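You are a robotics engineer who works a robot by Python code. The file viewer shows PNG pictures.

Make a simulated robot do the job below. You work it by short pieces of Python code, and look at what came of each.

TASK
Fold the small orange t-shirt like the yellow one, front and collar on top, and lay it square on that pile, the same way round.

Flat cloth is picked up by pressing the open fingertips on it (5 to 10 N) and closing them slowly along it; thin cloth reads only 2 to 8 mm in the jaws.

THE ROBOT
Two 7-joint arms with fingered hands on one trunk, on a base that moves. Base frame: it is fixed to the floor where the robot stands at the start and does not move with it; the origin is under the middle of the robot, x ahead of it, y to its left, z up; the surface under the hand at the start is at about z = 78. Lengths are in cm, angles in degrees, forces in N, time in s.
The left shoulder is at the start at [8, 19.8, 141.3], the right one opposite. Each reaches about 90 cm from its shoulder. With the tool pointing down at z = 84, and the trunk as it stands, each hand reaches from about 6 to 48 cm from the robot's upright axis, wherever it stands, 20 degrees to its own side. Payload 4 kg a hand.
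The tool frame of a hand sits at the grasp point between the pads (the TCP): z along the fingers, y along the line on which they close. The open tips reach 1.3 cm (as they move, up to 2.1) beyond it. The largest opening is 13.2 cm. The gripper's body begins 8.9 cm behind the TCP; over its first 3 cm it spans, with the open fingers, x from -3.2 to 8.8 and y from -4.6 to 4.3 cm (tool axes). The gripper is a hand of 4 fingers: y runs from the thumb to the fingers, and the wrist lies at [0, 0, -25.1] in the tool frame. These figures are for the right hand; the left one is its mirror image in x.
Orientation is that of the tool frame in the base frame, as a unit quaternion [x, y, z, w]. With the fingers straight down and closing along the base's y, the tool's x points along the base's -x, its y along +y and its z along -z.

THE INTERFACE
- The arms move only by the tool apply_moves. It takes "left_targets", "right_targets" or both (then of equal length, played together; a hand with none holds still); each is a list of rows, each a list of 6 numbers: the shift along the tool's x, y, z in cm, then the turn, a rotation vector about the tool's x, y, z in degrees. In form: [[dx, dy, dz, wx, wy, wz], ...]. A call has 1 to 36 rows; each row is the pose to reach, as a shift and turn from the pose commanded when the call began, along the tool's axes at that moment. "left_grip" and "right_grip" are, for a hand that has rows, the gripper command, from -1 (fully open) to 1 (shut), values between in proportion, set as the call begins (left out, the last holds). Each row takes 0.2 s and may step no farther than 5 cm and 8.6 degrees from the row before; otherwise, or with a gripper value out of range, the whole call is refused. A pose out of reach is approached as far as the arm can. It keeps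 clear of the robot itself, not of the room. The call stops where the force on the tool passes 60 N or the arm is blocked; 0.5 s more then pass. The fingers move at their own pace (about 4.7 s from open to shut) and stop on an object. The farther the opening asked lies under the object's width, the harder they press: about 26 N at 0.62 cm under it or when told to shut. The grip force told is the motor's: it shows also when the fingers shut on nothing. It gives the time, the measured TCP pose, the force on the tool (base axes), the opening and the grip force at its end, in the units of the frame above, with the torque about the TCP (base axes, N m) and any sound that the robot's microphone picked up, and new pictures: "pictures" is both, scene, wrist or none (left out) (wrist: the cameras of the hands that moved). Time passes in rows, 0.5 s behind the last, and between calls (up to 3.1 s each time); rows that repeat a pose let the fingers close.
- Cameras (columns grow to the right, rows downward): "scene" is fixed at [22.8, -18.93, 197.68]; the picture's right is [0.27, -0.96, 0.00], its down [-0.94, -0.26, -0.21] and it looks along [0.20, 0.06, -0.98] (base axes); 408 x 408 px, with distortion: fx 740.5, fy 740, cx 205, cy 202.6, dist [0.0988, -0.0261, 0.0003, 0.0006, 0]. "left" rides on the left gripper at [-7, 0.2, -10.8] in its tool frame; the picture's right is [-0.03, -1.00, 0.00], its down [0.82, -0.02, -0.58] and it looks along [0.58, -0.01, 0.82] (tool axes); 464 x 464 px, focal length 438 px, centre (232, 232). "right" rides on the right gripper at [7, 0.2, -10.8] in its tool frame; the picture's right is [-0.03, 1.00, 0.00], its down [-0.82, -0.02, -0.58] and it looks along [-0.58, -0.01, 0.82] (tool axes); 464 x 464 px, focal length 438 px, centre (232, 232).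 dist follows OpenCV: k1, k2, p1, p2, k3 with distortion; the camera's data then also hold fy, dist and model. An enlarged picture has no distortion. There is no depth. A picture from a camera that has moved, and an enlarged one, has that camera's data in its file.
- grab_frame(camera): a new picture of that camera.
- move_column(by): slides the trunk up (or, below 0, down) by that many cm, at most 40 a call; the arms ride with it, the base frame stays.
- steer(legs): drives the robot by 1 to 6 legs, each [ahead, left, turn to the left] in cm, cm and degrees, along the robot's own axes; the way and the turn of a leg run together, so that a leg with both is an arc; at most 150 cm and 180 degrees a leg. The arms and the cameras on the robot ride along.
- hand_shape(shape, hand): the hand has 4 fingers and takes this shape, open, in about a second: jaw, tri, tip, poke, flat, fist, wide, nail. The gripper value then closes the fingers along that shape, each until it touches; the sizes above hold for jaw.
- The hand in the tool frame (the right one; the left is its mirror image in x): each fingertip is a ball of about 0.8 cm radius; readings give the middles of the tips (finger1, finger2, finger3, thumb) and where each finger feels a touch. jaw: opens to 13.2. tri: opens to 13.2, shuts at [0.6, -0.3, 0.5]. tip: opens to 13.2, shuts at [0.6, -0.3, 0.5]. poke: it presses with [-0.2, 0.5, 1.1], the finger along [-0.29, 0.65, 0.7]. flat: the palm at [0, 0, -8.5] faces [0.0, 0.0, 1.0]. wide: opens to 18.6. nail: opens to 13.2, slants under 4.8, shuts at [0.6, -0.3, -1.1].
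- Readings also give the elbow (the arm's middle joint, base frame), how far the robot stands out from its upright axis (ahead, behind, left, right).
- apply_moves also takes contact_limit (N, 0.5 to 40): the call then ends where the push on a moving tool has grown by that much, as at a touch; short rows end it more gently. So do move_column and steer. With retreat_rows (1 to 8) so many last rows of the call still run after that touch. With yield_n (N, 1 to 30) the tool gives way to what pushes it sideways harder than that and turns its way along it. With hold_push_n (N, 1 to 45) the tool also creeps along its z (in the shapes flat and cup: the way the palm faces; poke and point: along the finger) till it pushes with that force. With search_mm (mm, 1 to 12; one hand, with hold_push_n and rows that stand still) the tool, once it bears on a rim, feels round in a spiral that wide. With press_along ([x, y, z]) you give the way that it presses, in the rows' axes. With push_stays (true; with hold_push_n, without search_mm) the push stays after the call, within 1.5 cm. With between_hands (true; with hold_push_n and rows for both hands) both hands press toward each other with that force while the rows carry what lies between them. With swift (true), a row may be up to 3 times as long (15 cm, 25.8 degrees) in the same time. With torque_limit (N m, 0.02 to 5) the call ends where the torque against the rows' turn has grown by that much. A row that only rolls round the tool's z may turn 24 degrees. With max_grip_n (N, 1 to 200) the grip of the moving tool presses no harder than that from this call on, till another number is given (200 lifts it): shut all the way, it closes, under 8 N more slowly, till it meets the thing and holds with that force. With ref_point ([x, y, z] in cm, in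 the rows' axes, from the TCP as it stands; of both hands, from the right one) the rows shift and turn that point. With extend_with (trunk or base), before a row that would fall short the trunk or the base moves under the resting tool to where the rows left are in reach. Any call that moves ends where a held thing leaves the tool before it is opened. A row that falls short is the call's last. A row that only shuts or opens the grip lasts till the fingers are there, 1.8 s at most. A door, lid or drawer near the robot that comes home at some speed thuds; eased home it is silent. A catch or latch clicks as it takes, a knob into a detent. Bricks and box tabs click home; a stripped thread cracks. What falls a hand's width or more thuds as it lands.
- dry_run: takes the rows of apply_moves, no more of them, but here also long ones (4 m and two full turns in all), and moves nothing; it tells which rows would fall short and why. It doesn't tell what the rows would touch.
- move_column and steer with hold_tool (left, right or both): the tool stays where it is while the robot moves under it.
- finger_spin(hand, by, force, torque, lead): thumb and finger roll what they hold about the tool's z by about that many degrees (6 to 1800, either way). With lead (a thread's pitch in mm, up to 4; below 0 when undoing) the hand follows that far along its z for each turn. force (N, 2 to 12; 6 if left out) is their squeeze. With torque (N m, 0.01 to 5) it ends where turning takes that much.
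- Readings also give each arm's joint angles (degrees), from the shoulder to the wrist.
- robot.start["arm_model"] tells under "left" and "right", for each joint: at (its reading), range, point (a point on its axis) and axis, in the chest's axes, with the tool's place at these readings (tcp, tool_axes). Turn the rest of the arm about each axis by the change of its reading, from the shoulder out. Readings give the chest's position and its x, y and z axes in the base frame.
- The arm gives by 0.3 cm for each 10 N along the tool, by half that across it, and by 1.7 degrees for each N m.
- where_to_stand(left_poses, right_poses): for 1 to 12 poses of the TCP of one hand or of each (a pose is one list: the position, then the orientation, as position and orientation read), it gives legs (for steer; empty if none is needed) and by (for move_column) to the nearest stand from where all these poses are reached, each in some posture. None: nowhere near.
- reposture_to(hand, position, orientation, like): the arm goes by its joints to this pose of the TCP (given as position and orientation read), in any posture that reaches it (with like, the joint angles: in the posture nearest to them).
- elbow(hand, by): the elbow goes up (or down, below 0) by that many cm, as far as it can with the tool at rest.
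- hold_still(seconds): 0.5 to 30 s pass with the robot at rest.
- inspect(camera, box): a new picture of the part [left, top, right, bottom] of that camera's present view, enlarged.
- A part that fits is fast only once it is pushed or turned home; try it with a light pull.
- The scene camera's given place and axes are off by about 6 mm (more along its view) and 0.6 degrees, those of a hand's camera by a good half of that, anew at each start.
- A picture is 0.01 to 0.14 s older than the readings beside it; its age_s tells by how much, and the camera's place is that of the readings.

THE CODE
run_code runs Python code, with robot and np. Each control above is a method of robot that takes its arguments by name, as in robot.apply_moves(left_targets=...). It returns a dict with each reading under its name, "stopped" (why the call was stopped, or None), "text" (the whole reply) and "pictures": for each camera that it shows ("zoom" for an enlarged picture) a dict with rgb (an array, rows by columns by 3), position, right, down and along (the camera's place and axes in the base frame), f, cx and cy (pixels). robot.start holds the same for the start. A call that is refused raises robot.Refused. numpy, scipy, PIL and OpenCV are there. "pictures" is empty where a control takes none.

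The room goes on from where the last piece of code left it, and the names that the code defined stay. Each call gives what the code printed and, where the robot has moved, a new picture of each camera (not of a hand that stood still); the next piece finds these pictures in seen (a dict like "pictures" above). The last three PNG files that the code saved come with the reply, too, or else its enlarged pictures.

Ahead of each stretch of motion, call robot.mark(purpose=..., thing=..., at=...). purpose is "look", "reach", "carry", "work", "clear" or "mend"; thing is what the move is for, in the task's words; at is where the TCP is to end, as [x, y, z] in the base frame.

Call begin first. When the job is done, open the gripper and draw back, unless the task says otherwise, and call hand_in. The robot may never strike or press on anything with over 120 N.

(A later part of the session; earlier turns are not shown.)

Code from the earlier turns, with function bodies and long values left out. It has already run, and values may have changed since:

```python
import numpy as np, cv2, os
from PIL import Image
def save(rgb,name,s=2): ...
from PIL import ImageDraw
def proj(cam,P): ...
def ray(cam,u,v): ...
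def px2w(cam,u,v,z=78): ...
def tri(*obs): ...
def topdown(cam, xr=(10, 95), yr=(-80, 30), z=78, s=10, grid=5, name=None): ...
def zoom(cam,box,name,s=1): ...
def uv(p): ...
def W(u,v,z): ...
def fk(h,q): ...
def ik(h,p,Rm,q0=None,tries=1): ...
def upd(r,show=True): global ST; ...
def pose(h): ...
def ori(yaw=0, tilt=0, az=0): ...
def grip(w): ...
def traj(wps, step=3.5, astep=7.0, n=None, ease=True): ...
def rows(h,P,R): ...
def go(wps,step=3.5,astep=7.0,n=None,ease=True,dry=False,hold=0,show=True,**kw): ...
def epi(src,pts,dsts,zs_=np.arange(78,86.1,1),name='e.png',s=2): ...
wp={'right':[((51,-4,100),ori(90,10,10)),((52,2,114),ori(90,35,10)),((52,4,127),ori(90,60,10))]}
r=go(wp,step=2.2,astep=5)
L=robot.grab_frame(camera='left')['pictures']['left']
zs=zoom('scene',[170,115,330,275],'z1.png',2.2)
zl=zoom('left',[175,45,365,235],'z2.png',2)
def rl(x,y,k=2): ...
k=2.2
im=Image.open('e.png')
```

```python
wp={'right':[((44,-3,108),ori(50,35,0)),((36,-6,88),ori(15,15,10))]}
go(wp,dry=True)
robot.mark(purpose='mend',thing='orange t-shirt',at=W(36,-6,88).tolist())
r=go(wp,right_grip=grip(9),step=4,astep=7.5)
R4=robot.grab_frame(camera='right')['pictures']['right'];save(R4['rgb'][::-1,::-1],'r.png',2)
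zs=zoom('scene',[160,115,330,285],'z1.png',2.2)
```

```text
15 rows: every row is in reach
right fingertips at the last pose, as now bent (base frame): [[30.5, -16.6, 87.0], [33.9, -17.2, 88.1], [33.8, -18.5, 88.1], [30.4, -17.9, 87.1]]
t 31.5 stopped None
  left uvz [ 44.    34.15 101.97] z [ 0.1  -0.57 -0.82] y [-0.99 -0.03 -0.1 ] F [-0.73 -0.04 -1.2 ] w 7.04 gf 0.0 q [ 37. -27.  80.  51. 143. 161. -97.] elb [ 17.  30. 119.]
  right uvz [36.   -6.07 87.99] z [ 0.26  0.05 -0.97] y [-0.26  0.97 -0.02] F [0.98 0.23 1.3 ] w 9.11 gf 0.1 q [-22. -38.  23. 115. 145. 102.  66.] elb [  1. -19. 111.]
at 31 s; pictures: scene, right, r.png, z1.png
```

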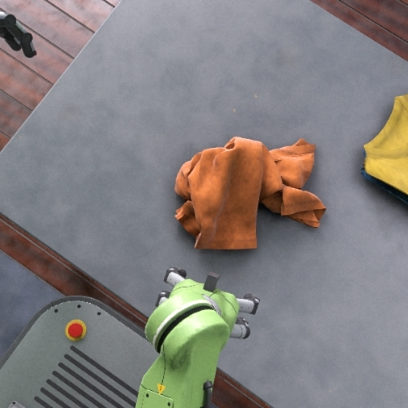

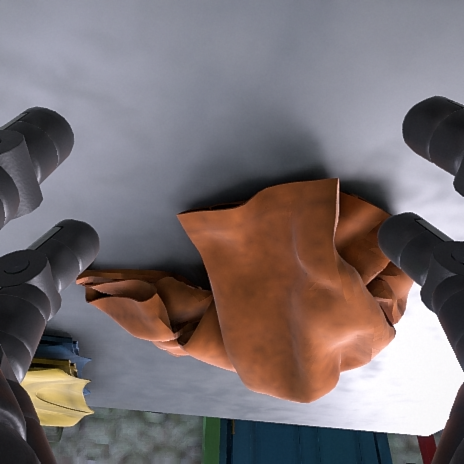

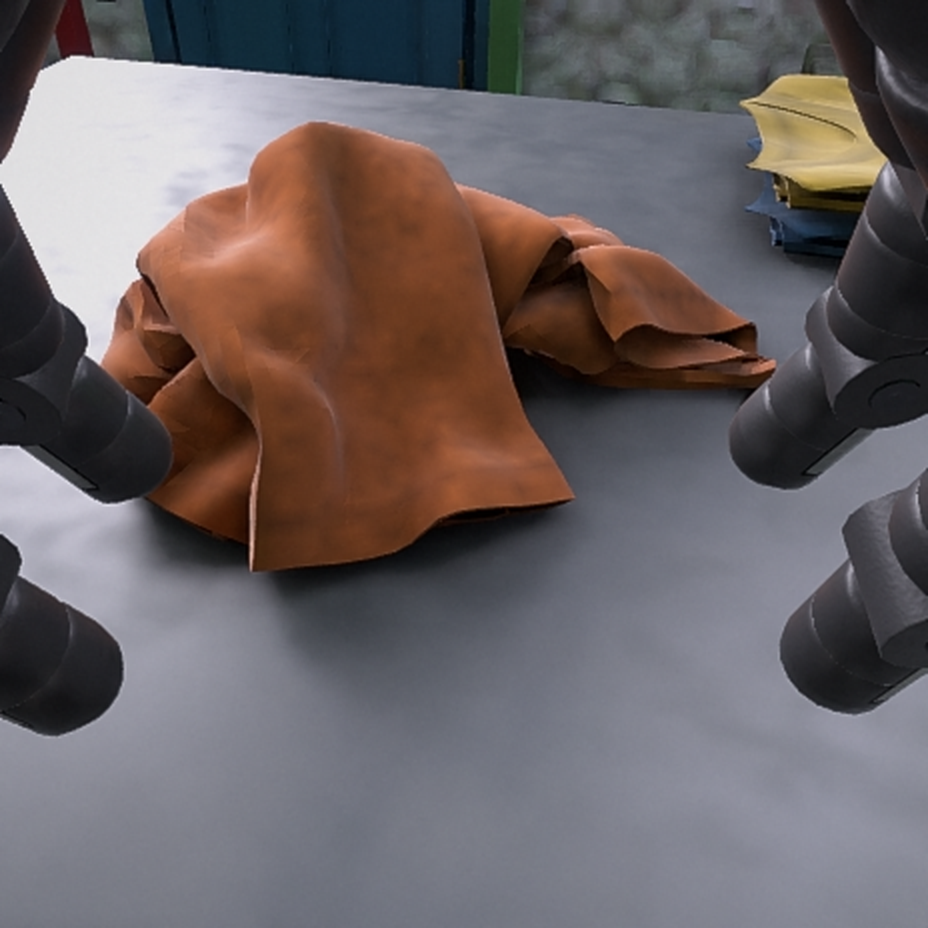

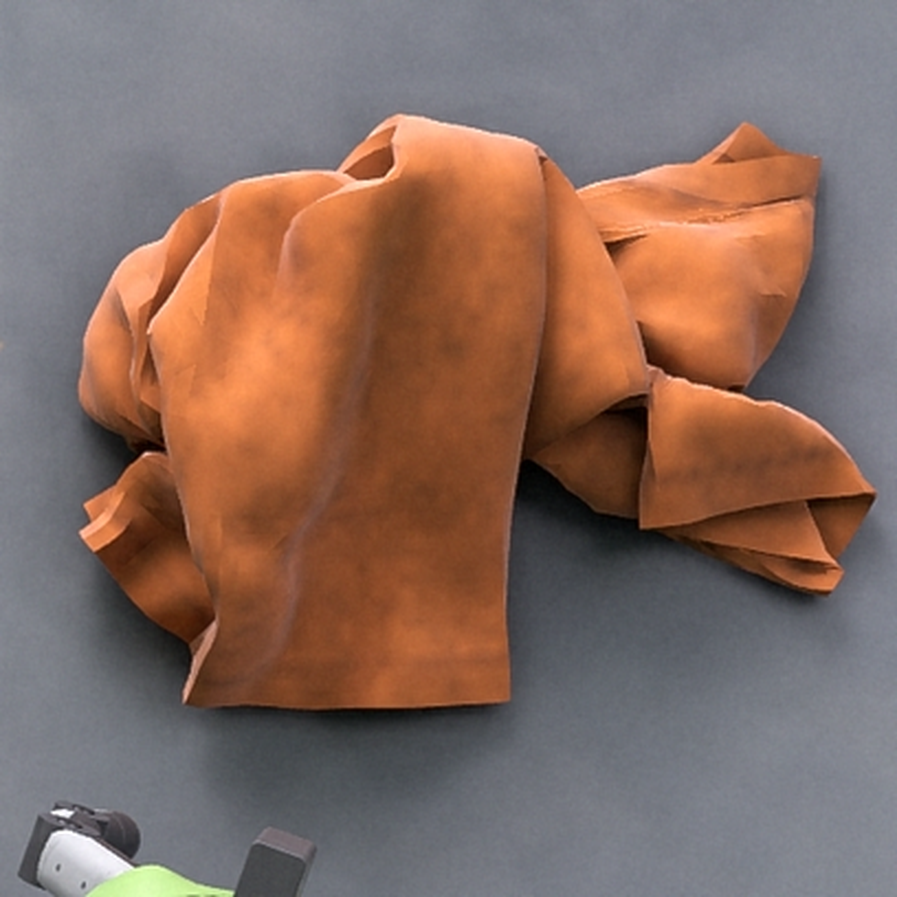

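```python
zr=zoom('right',[165,110,405,350],'z1.png',2);save(zr['rgb'][::-1,::-1],'z1.png',2)
zr_b=zoom('right',[165,160,265,260],'z2.png',2);save(zr_b['rgb'][::-1,::-1],'z2.png',2)
zr_c=zoom('right',[300,160,400,260],'z3.png',2);save(zr_c['rgb'][::-1,::-1],'z3.png',2)
for nm,a,b in [('left',(184,704),(252,571)),('right',(509,702),(574,499))]:
    p,e=tri((zs,a[0]/k,a[1]/k),(R4,*rl(*b)));print(nm,uv(p),e)
```

```text
left [41.61  1.14 78.74] [0.01, 0.01]
right [47.41 -7.05 78.2 ] [0.02, 0.02]
at 31 s; pictures: z1.png, z2.png, z3.png
```

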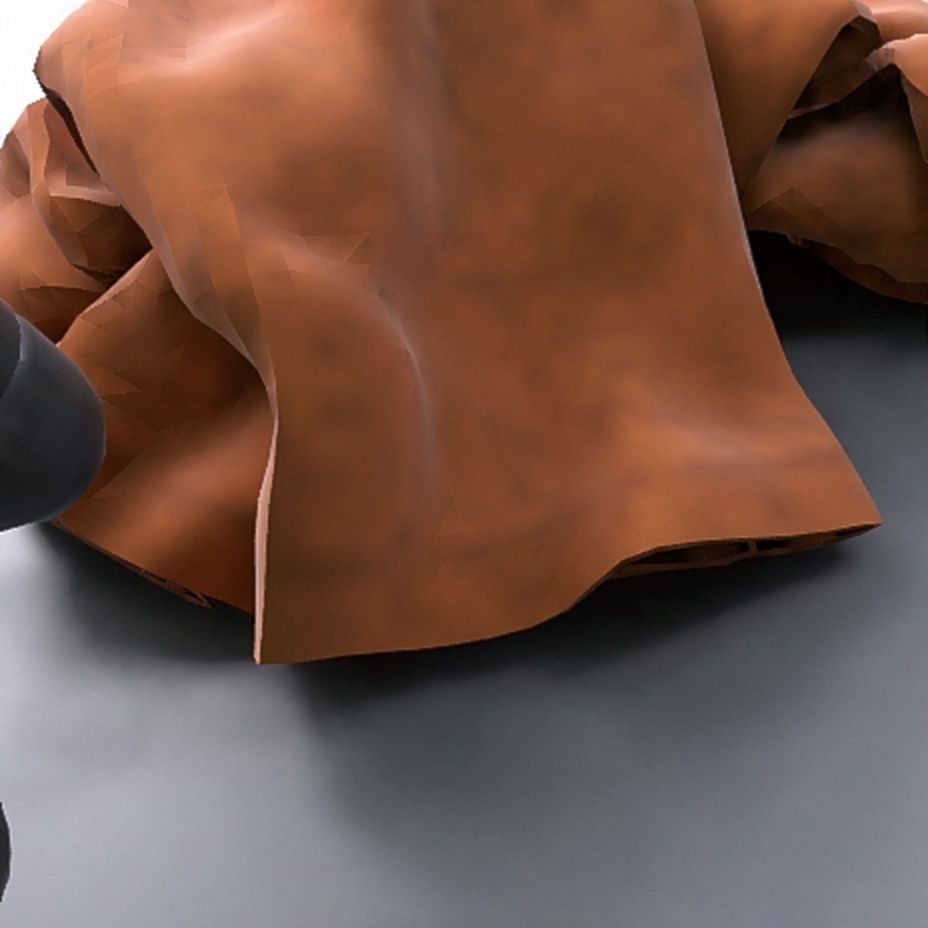

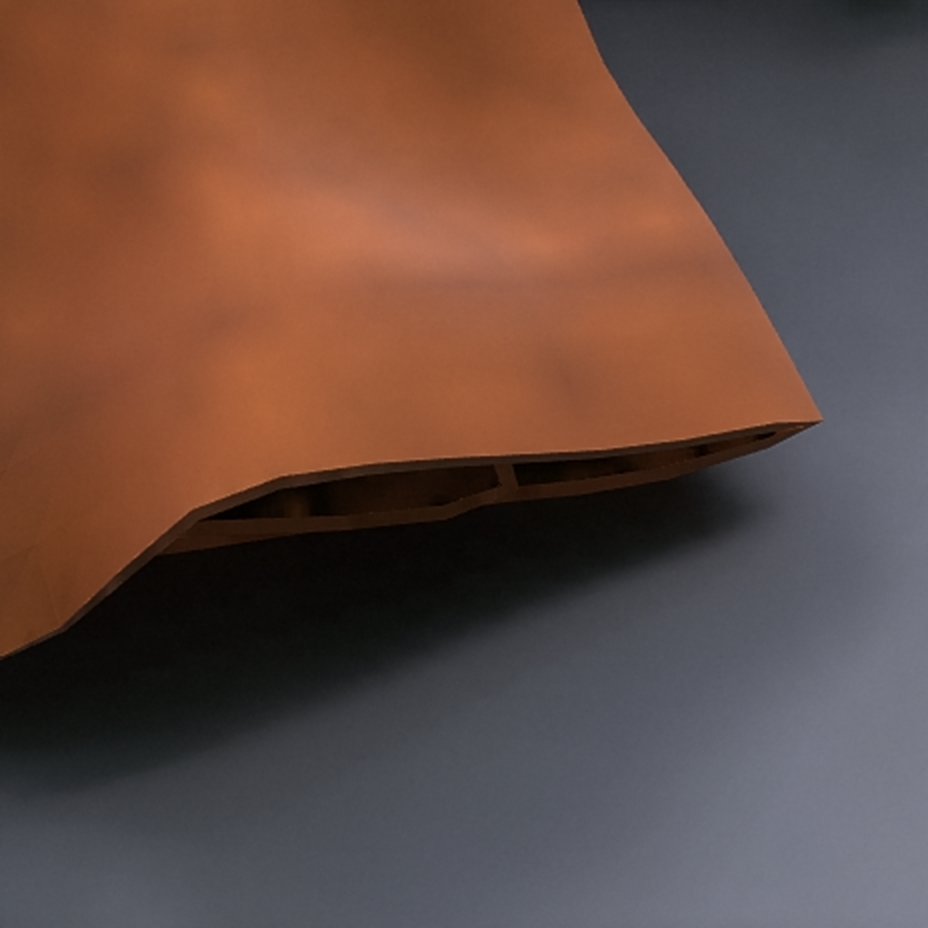

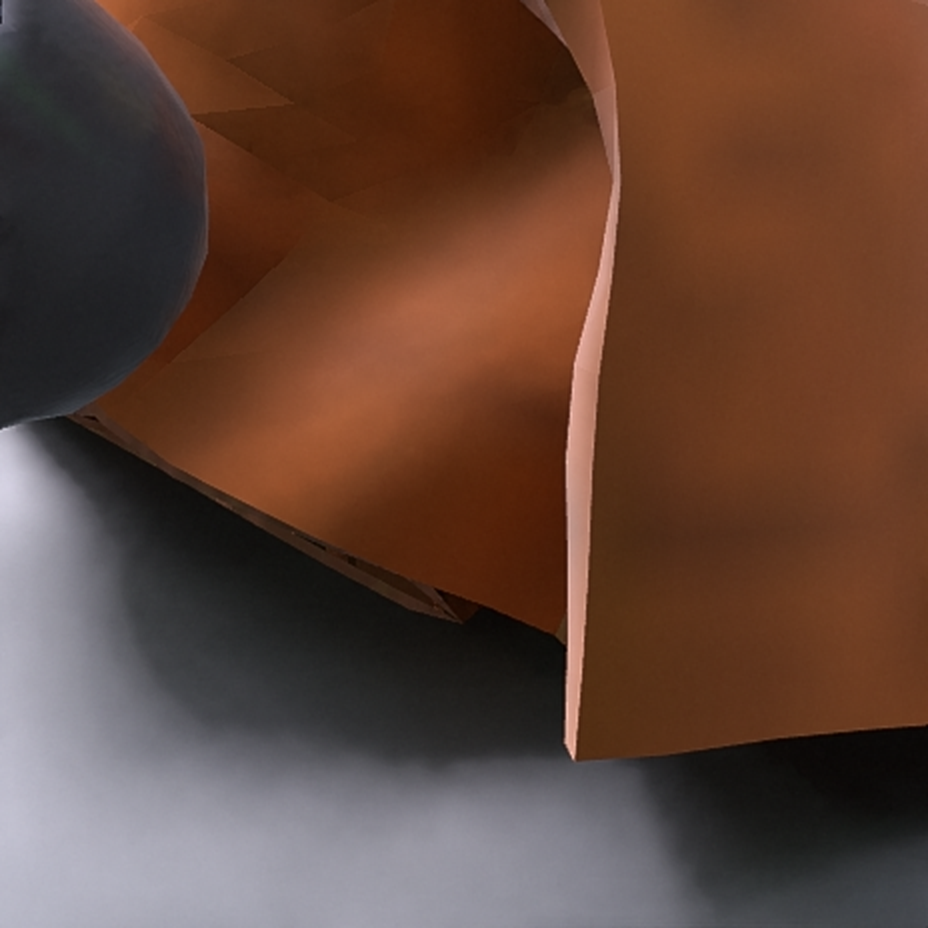

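```python
zs2=zoom('scene',[160,190,228,258],'z1.png',2.2)
zl2=zoom('left',[180,85,260,165],'z2.png',2);save(zl2['rgb'][::-1,::-1],'z2.png',2)
topdown(zs,xr=(30,70),yr=(-36,4),s=22,name='t1.png',z=78.5)
```

```text
at 31 s; pictures: z1.png, z2.png, t1.png
```

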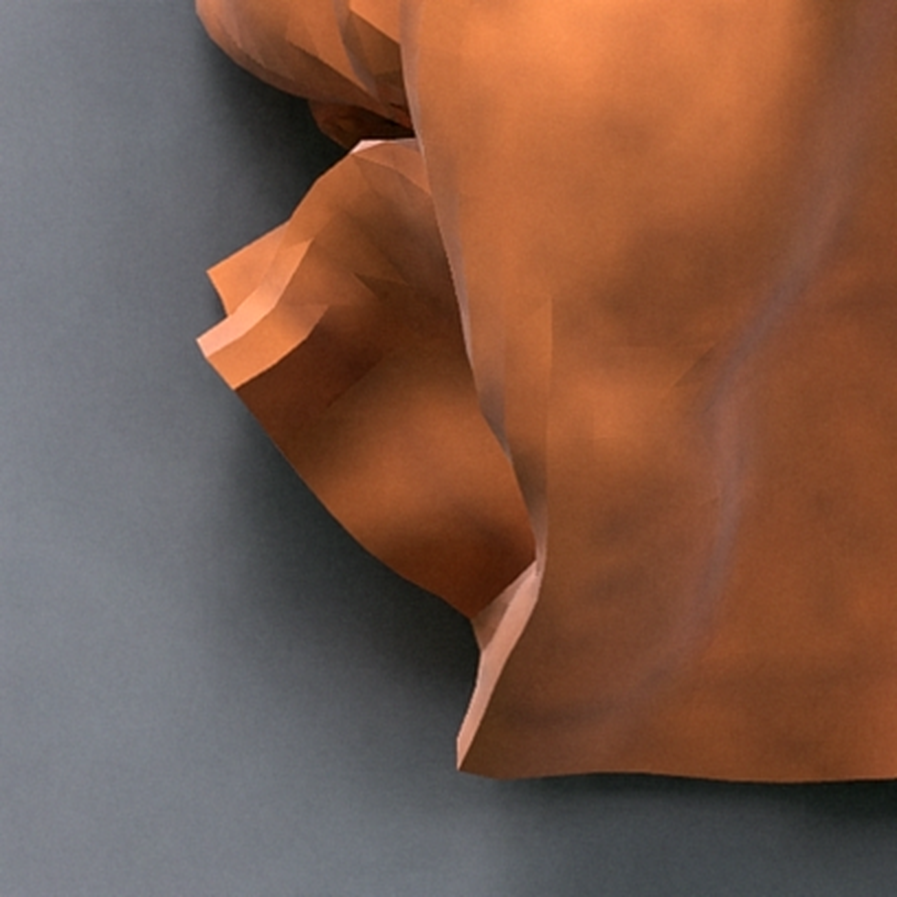

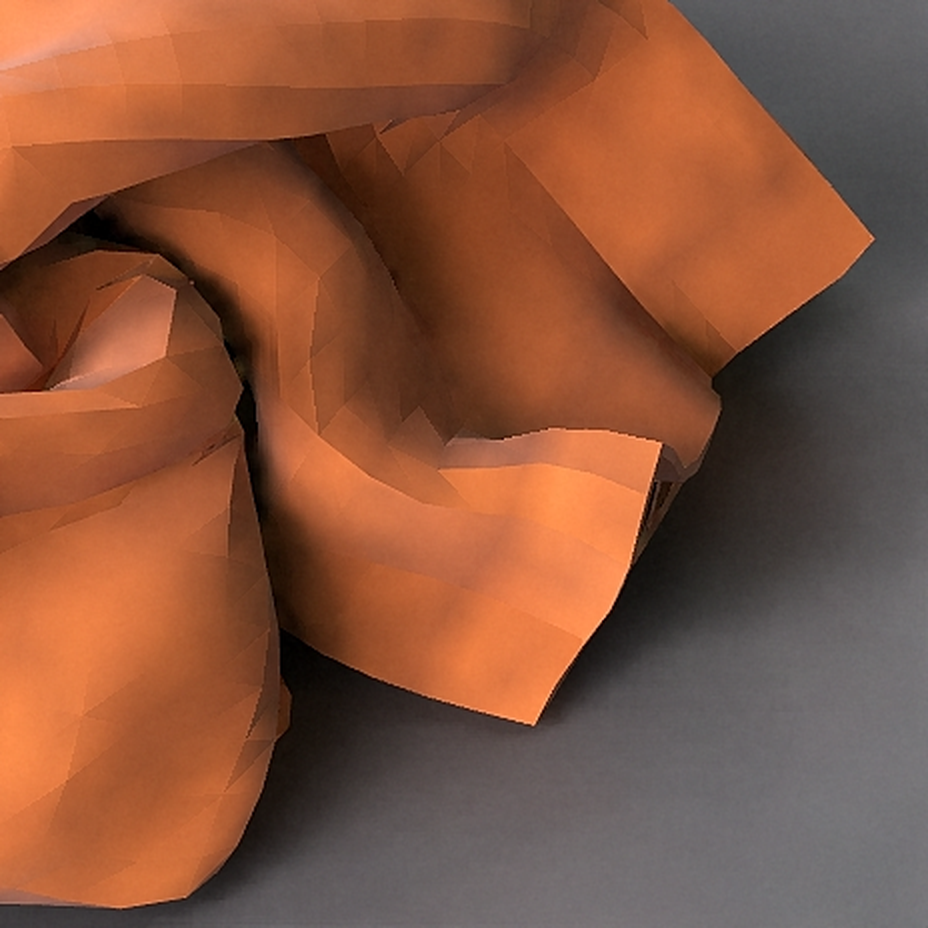

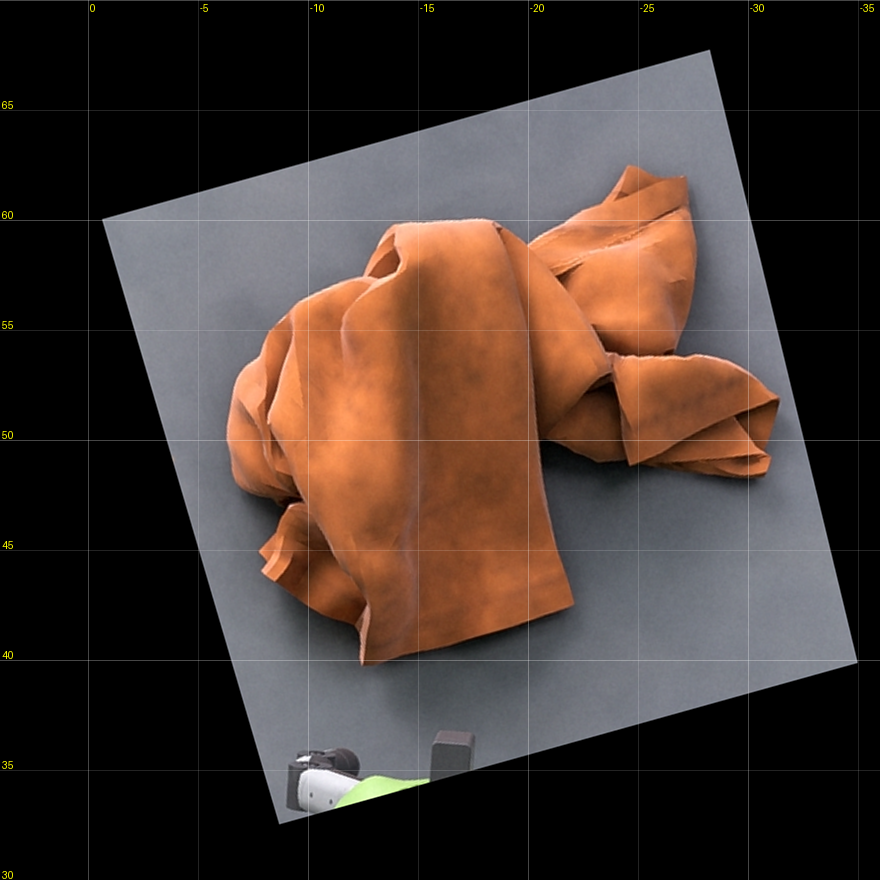

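```python
k=2.2
for nm,a,b in [('corner',(208,272),(535,724)),('ridge',(197,341),(612,605)),('ridge2',(234,388),(661,441)),('notch',(478,620),(716,374)),('fold',(460,768),(874,239)),('back',(358,143),(290,400))]:
    p,e=tri((zs2,a[0]/k,a[1]/k),(zl2,*rl(*b)));print(nm,uv(p),e)
def tdu(cam,ur=(28,90),vr=(-36,40),z=77.7,s=12,grid=5,name=None,pts=()):
    c=dict(cam)
    for key in ('position','right','down','along'): c[key]=uv(cam[key])
    im=topdown(c,ur,vr,z,s,grid);d=ImageDraw.Draw(im)
    for p in pts:
        x,y=(vr[1]-p[1])*s,(ur[1]-p[0])*s;d.ellipse([x-0.8*s,y-0.8*s,x+0.8*s,y+0.8*s],outline='cyan')
    if name: im.save(name)
    return im
def tips(p,Rm,w): return [uv(W(*p)+Rm.apply([x,y*(w/2+.8),.5])) for x in(1.8,-1.8) for y in (1,-1)]
g=(44.3,6.4,79);Rg=ori(165)
tdu(zs2,(38,54),(-2,14),z=79,s=55,grid=1,name='t1.png',pts=tips(g,Rg,4.4))
```

```text
corner [45.25  7.32 78.17] [0.2, 0.2]
ridge [44.42  6.8  79.04] [0.28, 0.28]
ridge2 [43.96  5.93 80.19] [0.21, 0.21]
notch [43.51  2.02 78.36] [0.18, 0.18]
fold [41.8   1.06 79.24] [0.22, 0.22]
back [47.25  6.32 81.04] [0.26, 0.26]
at 31 s; pictures: t1.png
```

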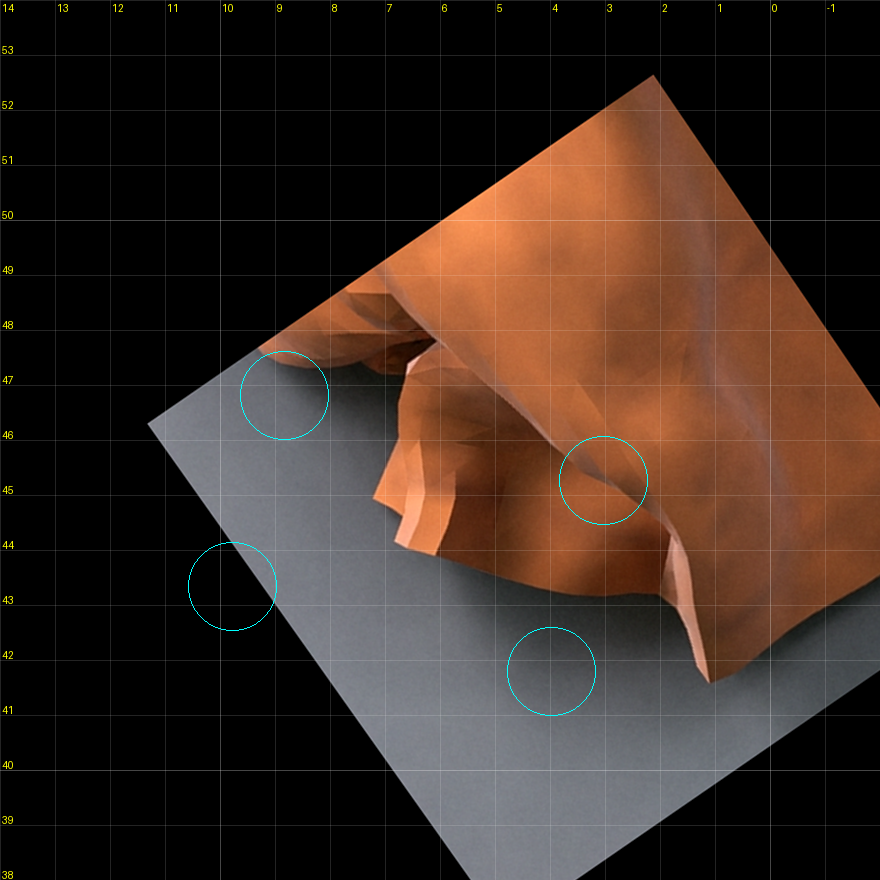

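```python
robot.mark(purpose='reach',thing='orange t-shirt',at=W(44.0,6.6,79).tolist())
wp={'right':[((39.5,3,86),ori(0,6,10)),((42.0,6.5,81.5),ori(-8))]}
r=go(wp,right_grip=grip(3.8),step=2,astep=5)
z=zoom('right',[110,80,370,340],'z1.png',2);save(z['rgb'][::-1,::-1],'z1.png',2)
```

```text
t 33.8 stopped None
  left uvz [ 44.03  34.21 101.93] z [ 0.1  -0.57 -0.82] y [-1.   -0.03 -0.09] F [-0.82 -0.07 -1.2 ] w 7.04 gf 0.0 q [ 37. -27.  80.  51. 143. 161. -97.] elb [ 17.  30. 119.]
  right uvz [42.    6.58 81.48] z [ 0. -0. -1.] y [ 0.14  0.99 -0.  ] F [-0.04  0.73  0.4 ] w 3.76 gf 0.1 q [-35.  -4.  17.  79. 143. 113.  96.] elb [ 17. -11. 109.]
at 34 s; pictures: scene, right, z1.png
```

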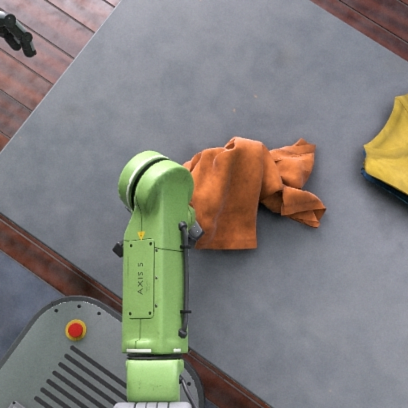

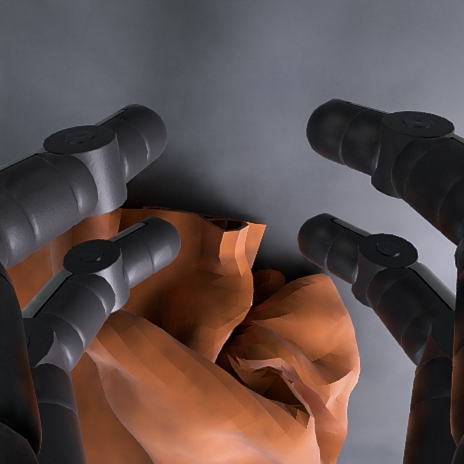

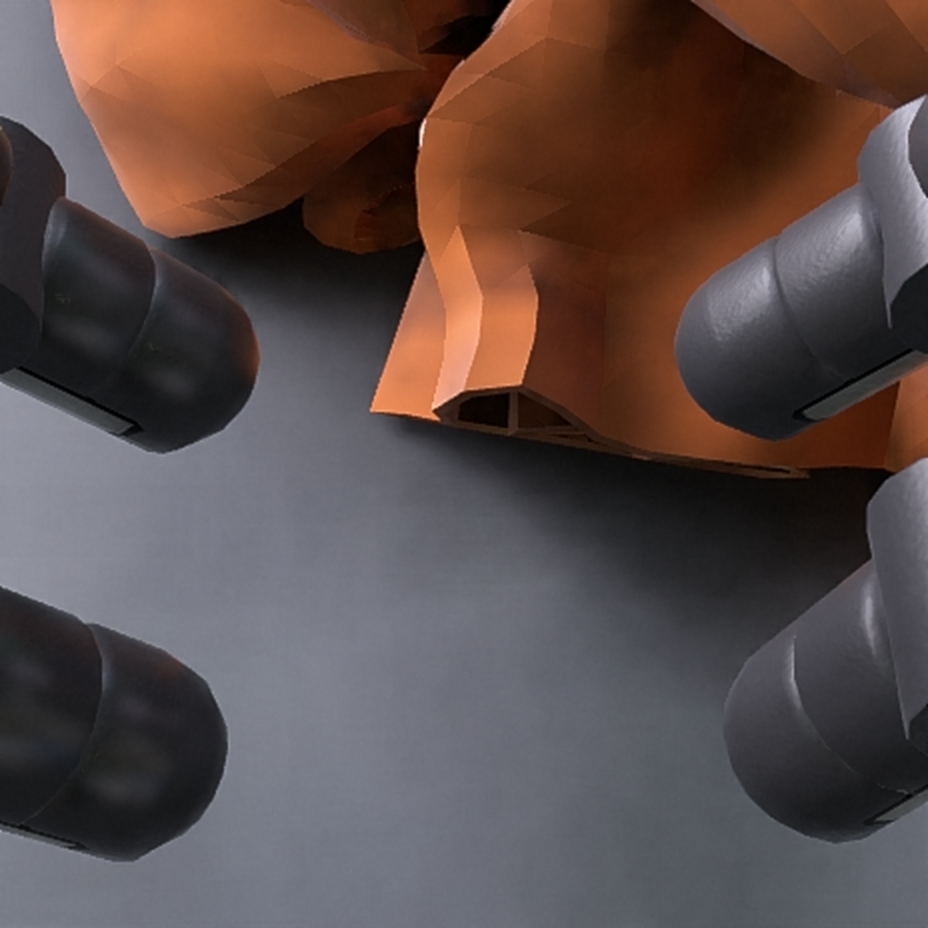

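```python
r=go({'right':[((43.7,6.45,80.3),None),((44.2,6.4,79.8),None),((44.2,6.4,77.6),None)]},step=0.5,ease=False,contact_limit=7)
print(r['right_fingertips'])
z=zoom('right',[110,80,370,340],'z1.png',2);save(z['rgb'][::-1,::-1],'z1.png',2)
```

```text
t 36.0 stopped stopped in row 8 (right hand): the force on the tool changed by as much as was asked; the commanded pose now lies on the row's line, as far along as the tool got
  left uvz [ 44.09  34.21 101.9 ] z [ 0.1  -0.57 -0.82] y [-1.   -0.03 -0.09] F [-1.2 -0.2 -1.2] w 7.04 gf 0.0 q [ 37. -27.  80.  51. 143. 161. -97.] elb [ 17.  30. 119.]
  right uvz [44.35  6.43 79.68] z [ 0. -0. -1.] y [ 0.14  0.99 -0.  ] F [-0.13  0.69  3.8 ] w 3.81 gf 0.1 q [-33.   1.  14.  74. 145. 108.  96.] elb [ 19. -10. 109.]
STOP stopped in row 8 (right hand): the force on the tool changed by as much as was asked; the commanded pose now lies on the row's line, as far along as the tool got
[[1.79, 2.7, 0.38], [-1.83, 2.68, 0.46], [-1.87, -2.66, 0.59], [1.78, -2.74, 0.51]]
at 36 s; pictures: scene, right, z1.png
```

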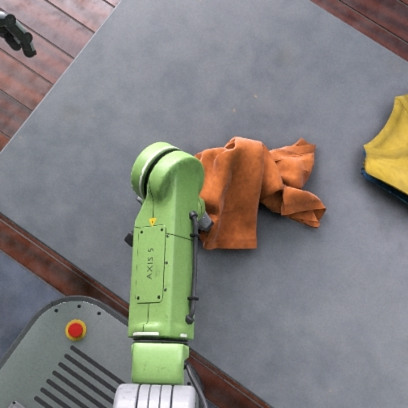

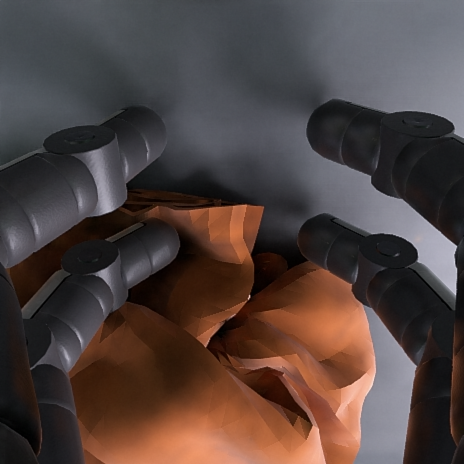

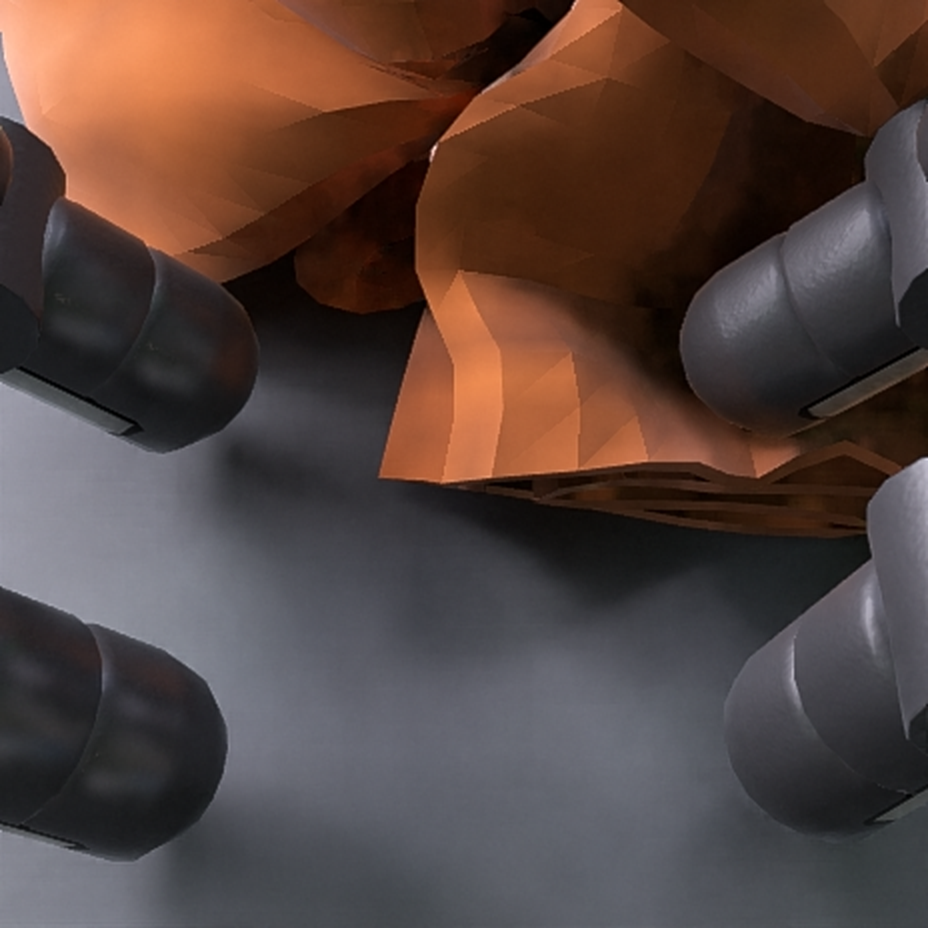

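```python
r=upd(robot.apply_moves(right_targets=[[0]*6]*8,right_grip=1,hold_push_n=7))
print(r['right_fingertips'])
z=zoom('right',[140,110,340,310],'z1.png',2);save(z['rgb'][::-1,::-1],'z1.png',2)
zl2=zoom('left',[170,70,290,190],'z2.png',2);save(zl2['rgb'][::-1,::-1],'z2.png',2)
```

```text
t 39.2 stopped None
  left uvz [ 44.    34.2  101.95] z [ 0.1  -0.57 -0.82] y [-0.99 -0.03 -0.1 ] F [-1.32 -0.46 -1.6 ] w 7.04 gf 0.1 q [ 37. -27.  80.  51. 143. 161. -97.] elb [ 17.  30. 119.]
  right uvz [44.22  6.38 79.79] z [ 0.01 -0.   -1.  ] y [ 0.13  0.99 -0.  ] F [1.51 0.84 5.7 ] w 0.0 gf 26.6 q [-32.   1.  14.  74. 145. 108.  96.] elb [ 18. -10. 109.]
[[1.78, 0.59, 0.74], [-1.79, 0.55, 0.59], [-1.74, -0.95, 0.57], [1.81, -0.33, 0.63]]
at 40 s; pictures: scene, right, z1.png, z2.png
```

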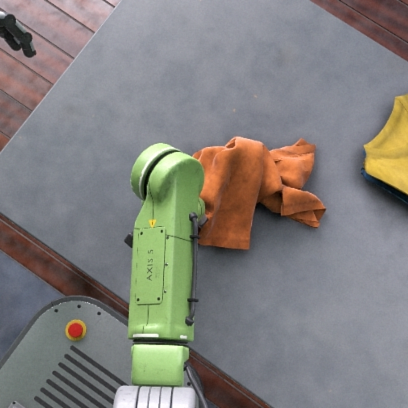

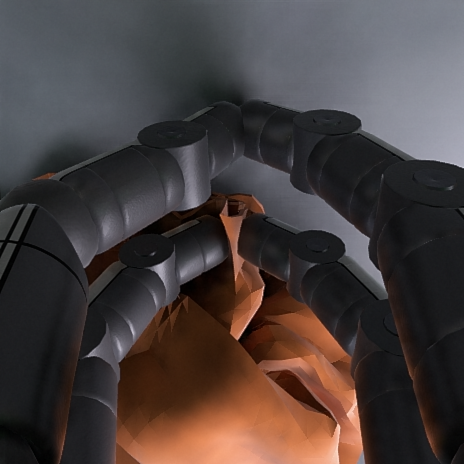

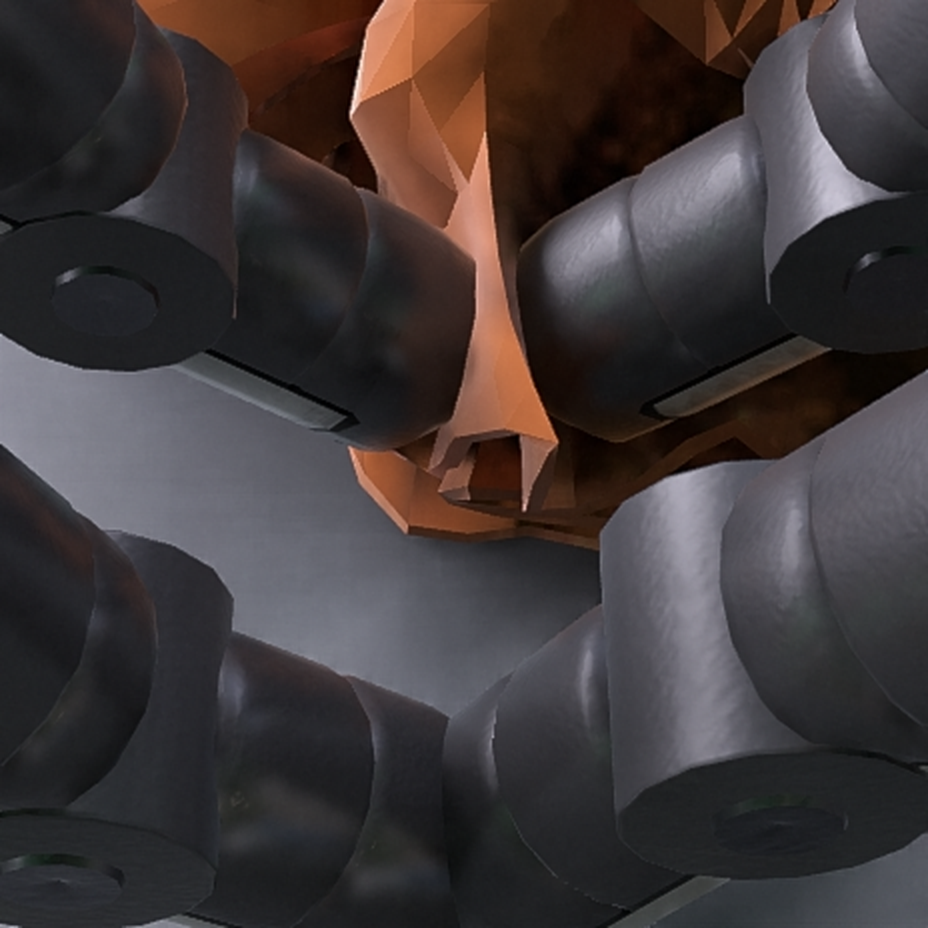

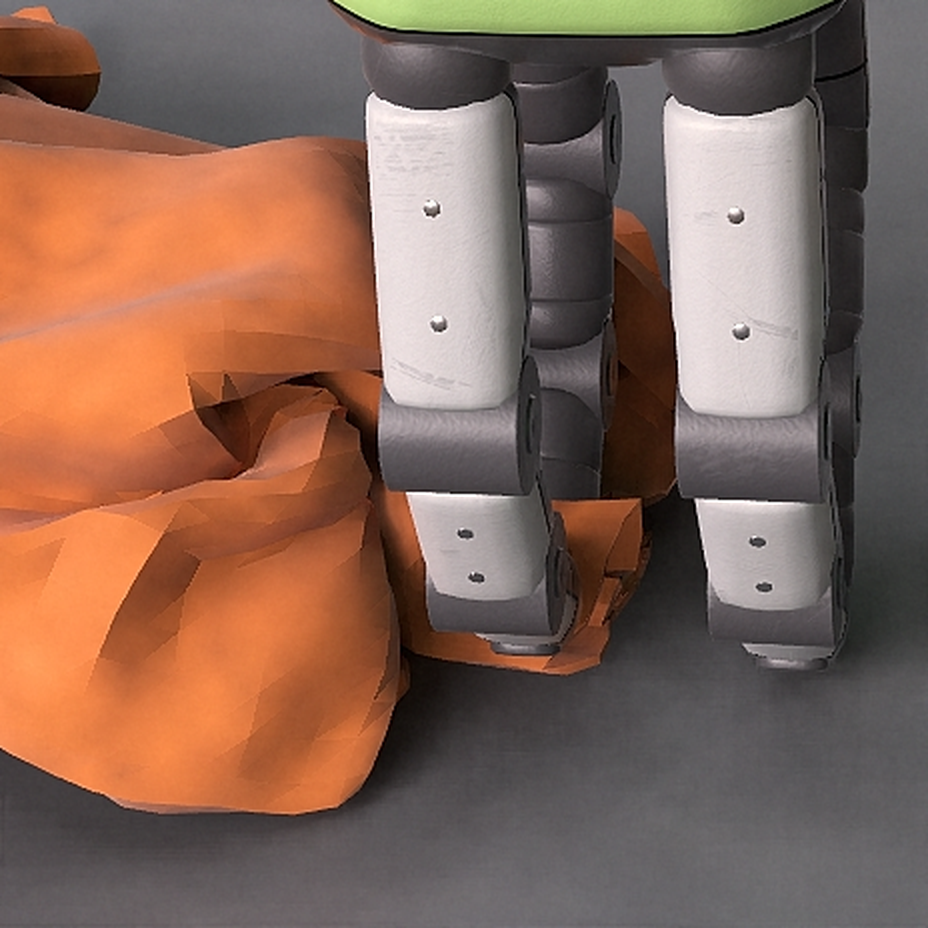

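```python
robot.mark(purpose='work',thing='orange t-shirt',at=W(44,-4,93).tolist())
r=go({'right':[((43.8,5.5,84),None),((43.5,1,90),None),((44,-4,93),None)]},step=1.3)
print(r['right_fingertips'])
L=robot.grab_frame(camera='left')['pictures']['left'];save(L['rgb'][::-1,::-1],'l.png',2)
```

```text
t 44.0 stopped None
  left uvz [ 44.03  34.16 101.95] z [ 0.1  -0.57 -0.82] y [-1.   -0.03 -0.09] F [-1.1  -0.49 -1.7 ] w 7.04 gf 0.0 q [ 37. -27.  80.  51. 143. 161. -97.] elb [ 17.  30. 119.]
  right uvz [43.99 -4.09 92.81] z [ 0.  0. -1.] y [0.14 0.99 0.  ] F [-1.25  1.47  0.  ] w 0.0 gf 26.1 q [-18. -18.  38.  90. 124. 143.  60.] elb [ 15. -14. 111.]
[[1.78, 0.59, 0.74], [-1.79, 0.55, 0.59], [-1.75, -0.9, 0.55], [1.81, -0.33, 0.63]]
at 44 s; pictures: scene, right, l.png
```

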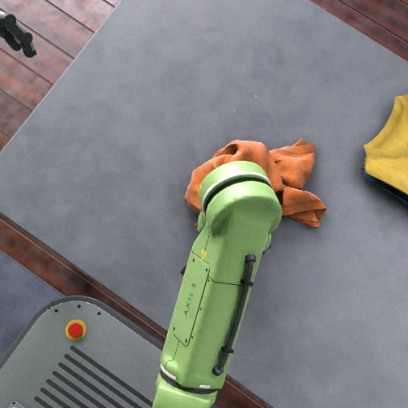

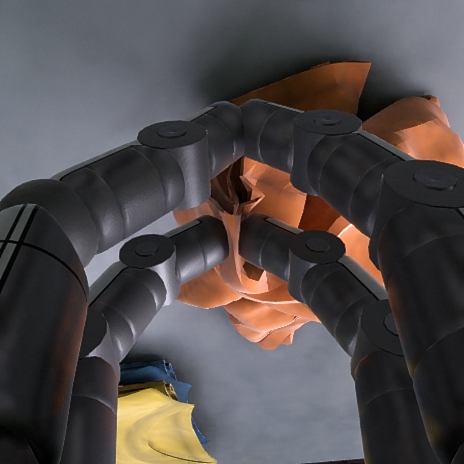

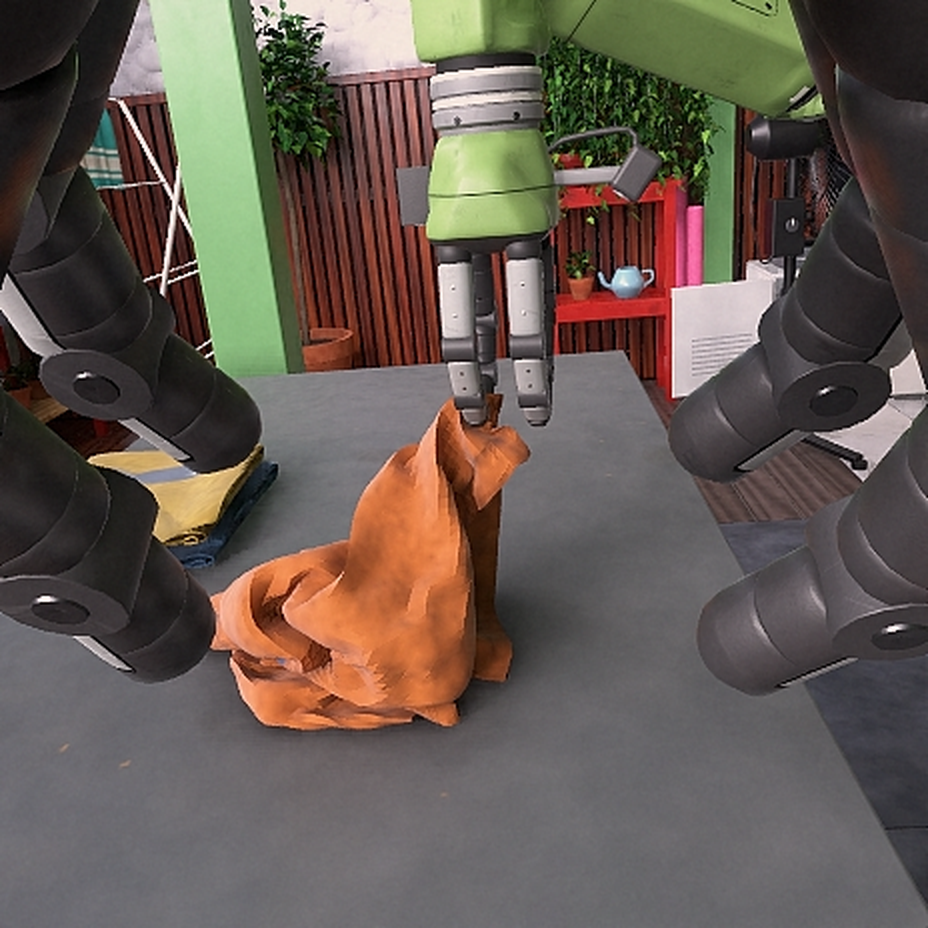

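```python
zl=zoom('left',[175,85,365,275],'z1.png',2);save(zl['rgb'][::-1,::-1],'z1.png',2)
zr=zoom('right',[190,30,464,304],'z2.png',2);save(zr['rgb'][::-1,::-1],'z2.png',2)
zs=zoom('scene',[160,115,330,285],'z3.png',2.2)
```

```text
at 48 s; pictures: z1.png, z2.png, z3.png
```

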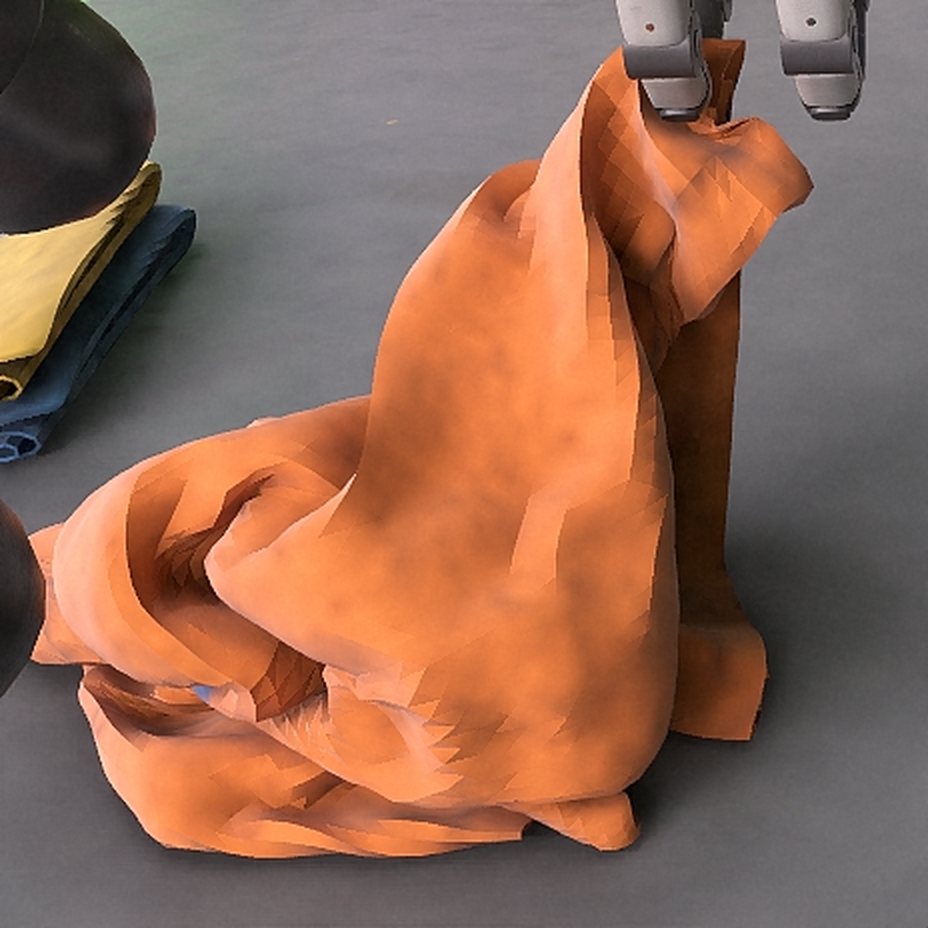

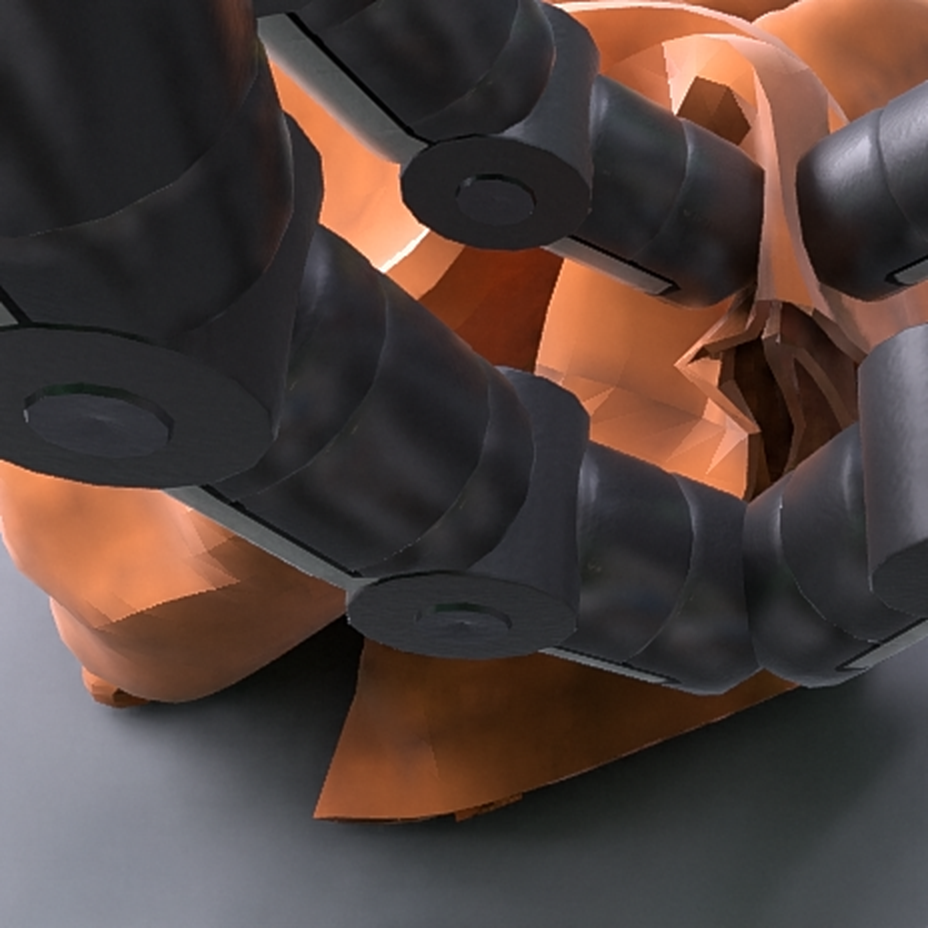

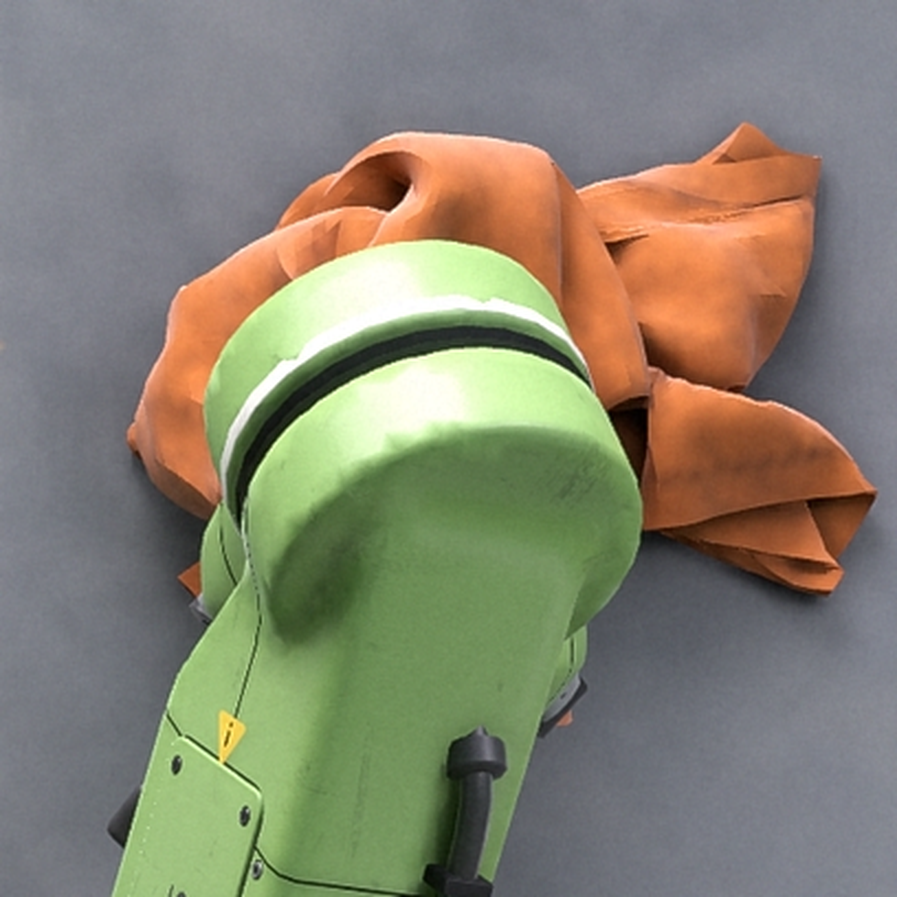

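```python
p,e=tri((zl,*rl(751,739)),(zr,*rl(315,818)));print(uv(p),e)
robot.mark(purpose='work',thing='orange t-shirt',at=W(43,-20,94).tolist())
r=go({'right':[((43.5,-12,96),None),((43,-20,94),ori(-20))]},step=1.5)
print(r['right_fingertips'])
zl=zoom('left',[175,85,365,275],'z1.png',2);save(zl['rgb'][::-1,::-1],'z1.png',2)
zs=zoom('scene',[160,115,350,305],'z3.png',2.2)
```

```text
[44.91  3.63 78.18] [0.32, 0.32]
t 51.1 stopped None
  left uvz [ 44.03  34.13 101.96] z [ 0.1  -0.57 -0.82] y [-0.99 -0.03 -0.1 ] F [-1.13 -0.39 -1.5 ] w 7.04 gf 0.1 q [ 37. -27.  80.  51. 143. 161. -97.] elb [ 17.  30. 119.]
  right uvz [ 43.01 -19.99  94.05] z [-0. -0. -1.] y [ 0.34  0.94 -0.  ] F [ 0.83 -0.56  1.7 ] w 0.0 gf 25.9 q [ 10. -25.  44.  92. 121. 146.  42.] elb [ 14. -15. 111.]
[[1.78, 0.59, 0.74], [-1.79, 0.55, 0.59], [-1.84, -0.89, 0.54], [1.81, -0.33, 0.63]]
at 52 s; pictures: scene, right, z1.png, z3.png
```

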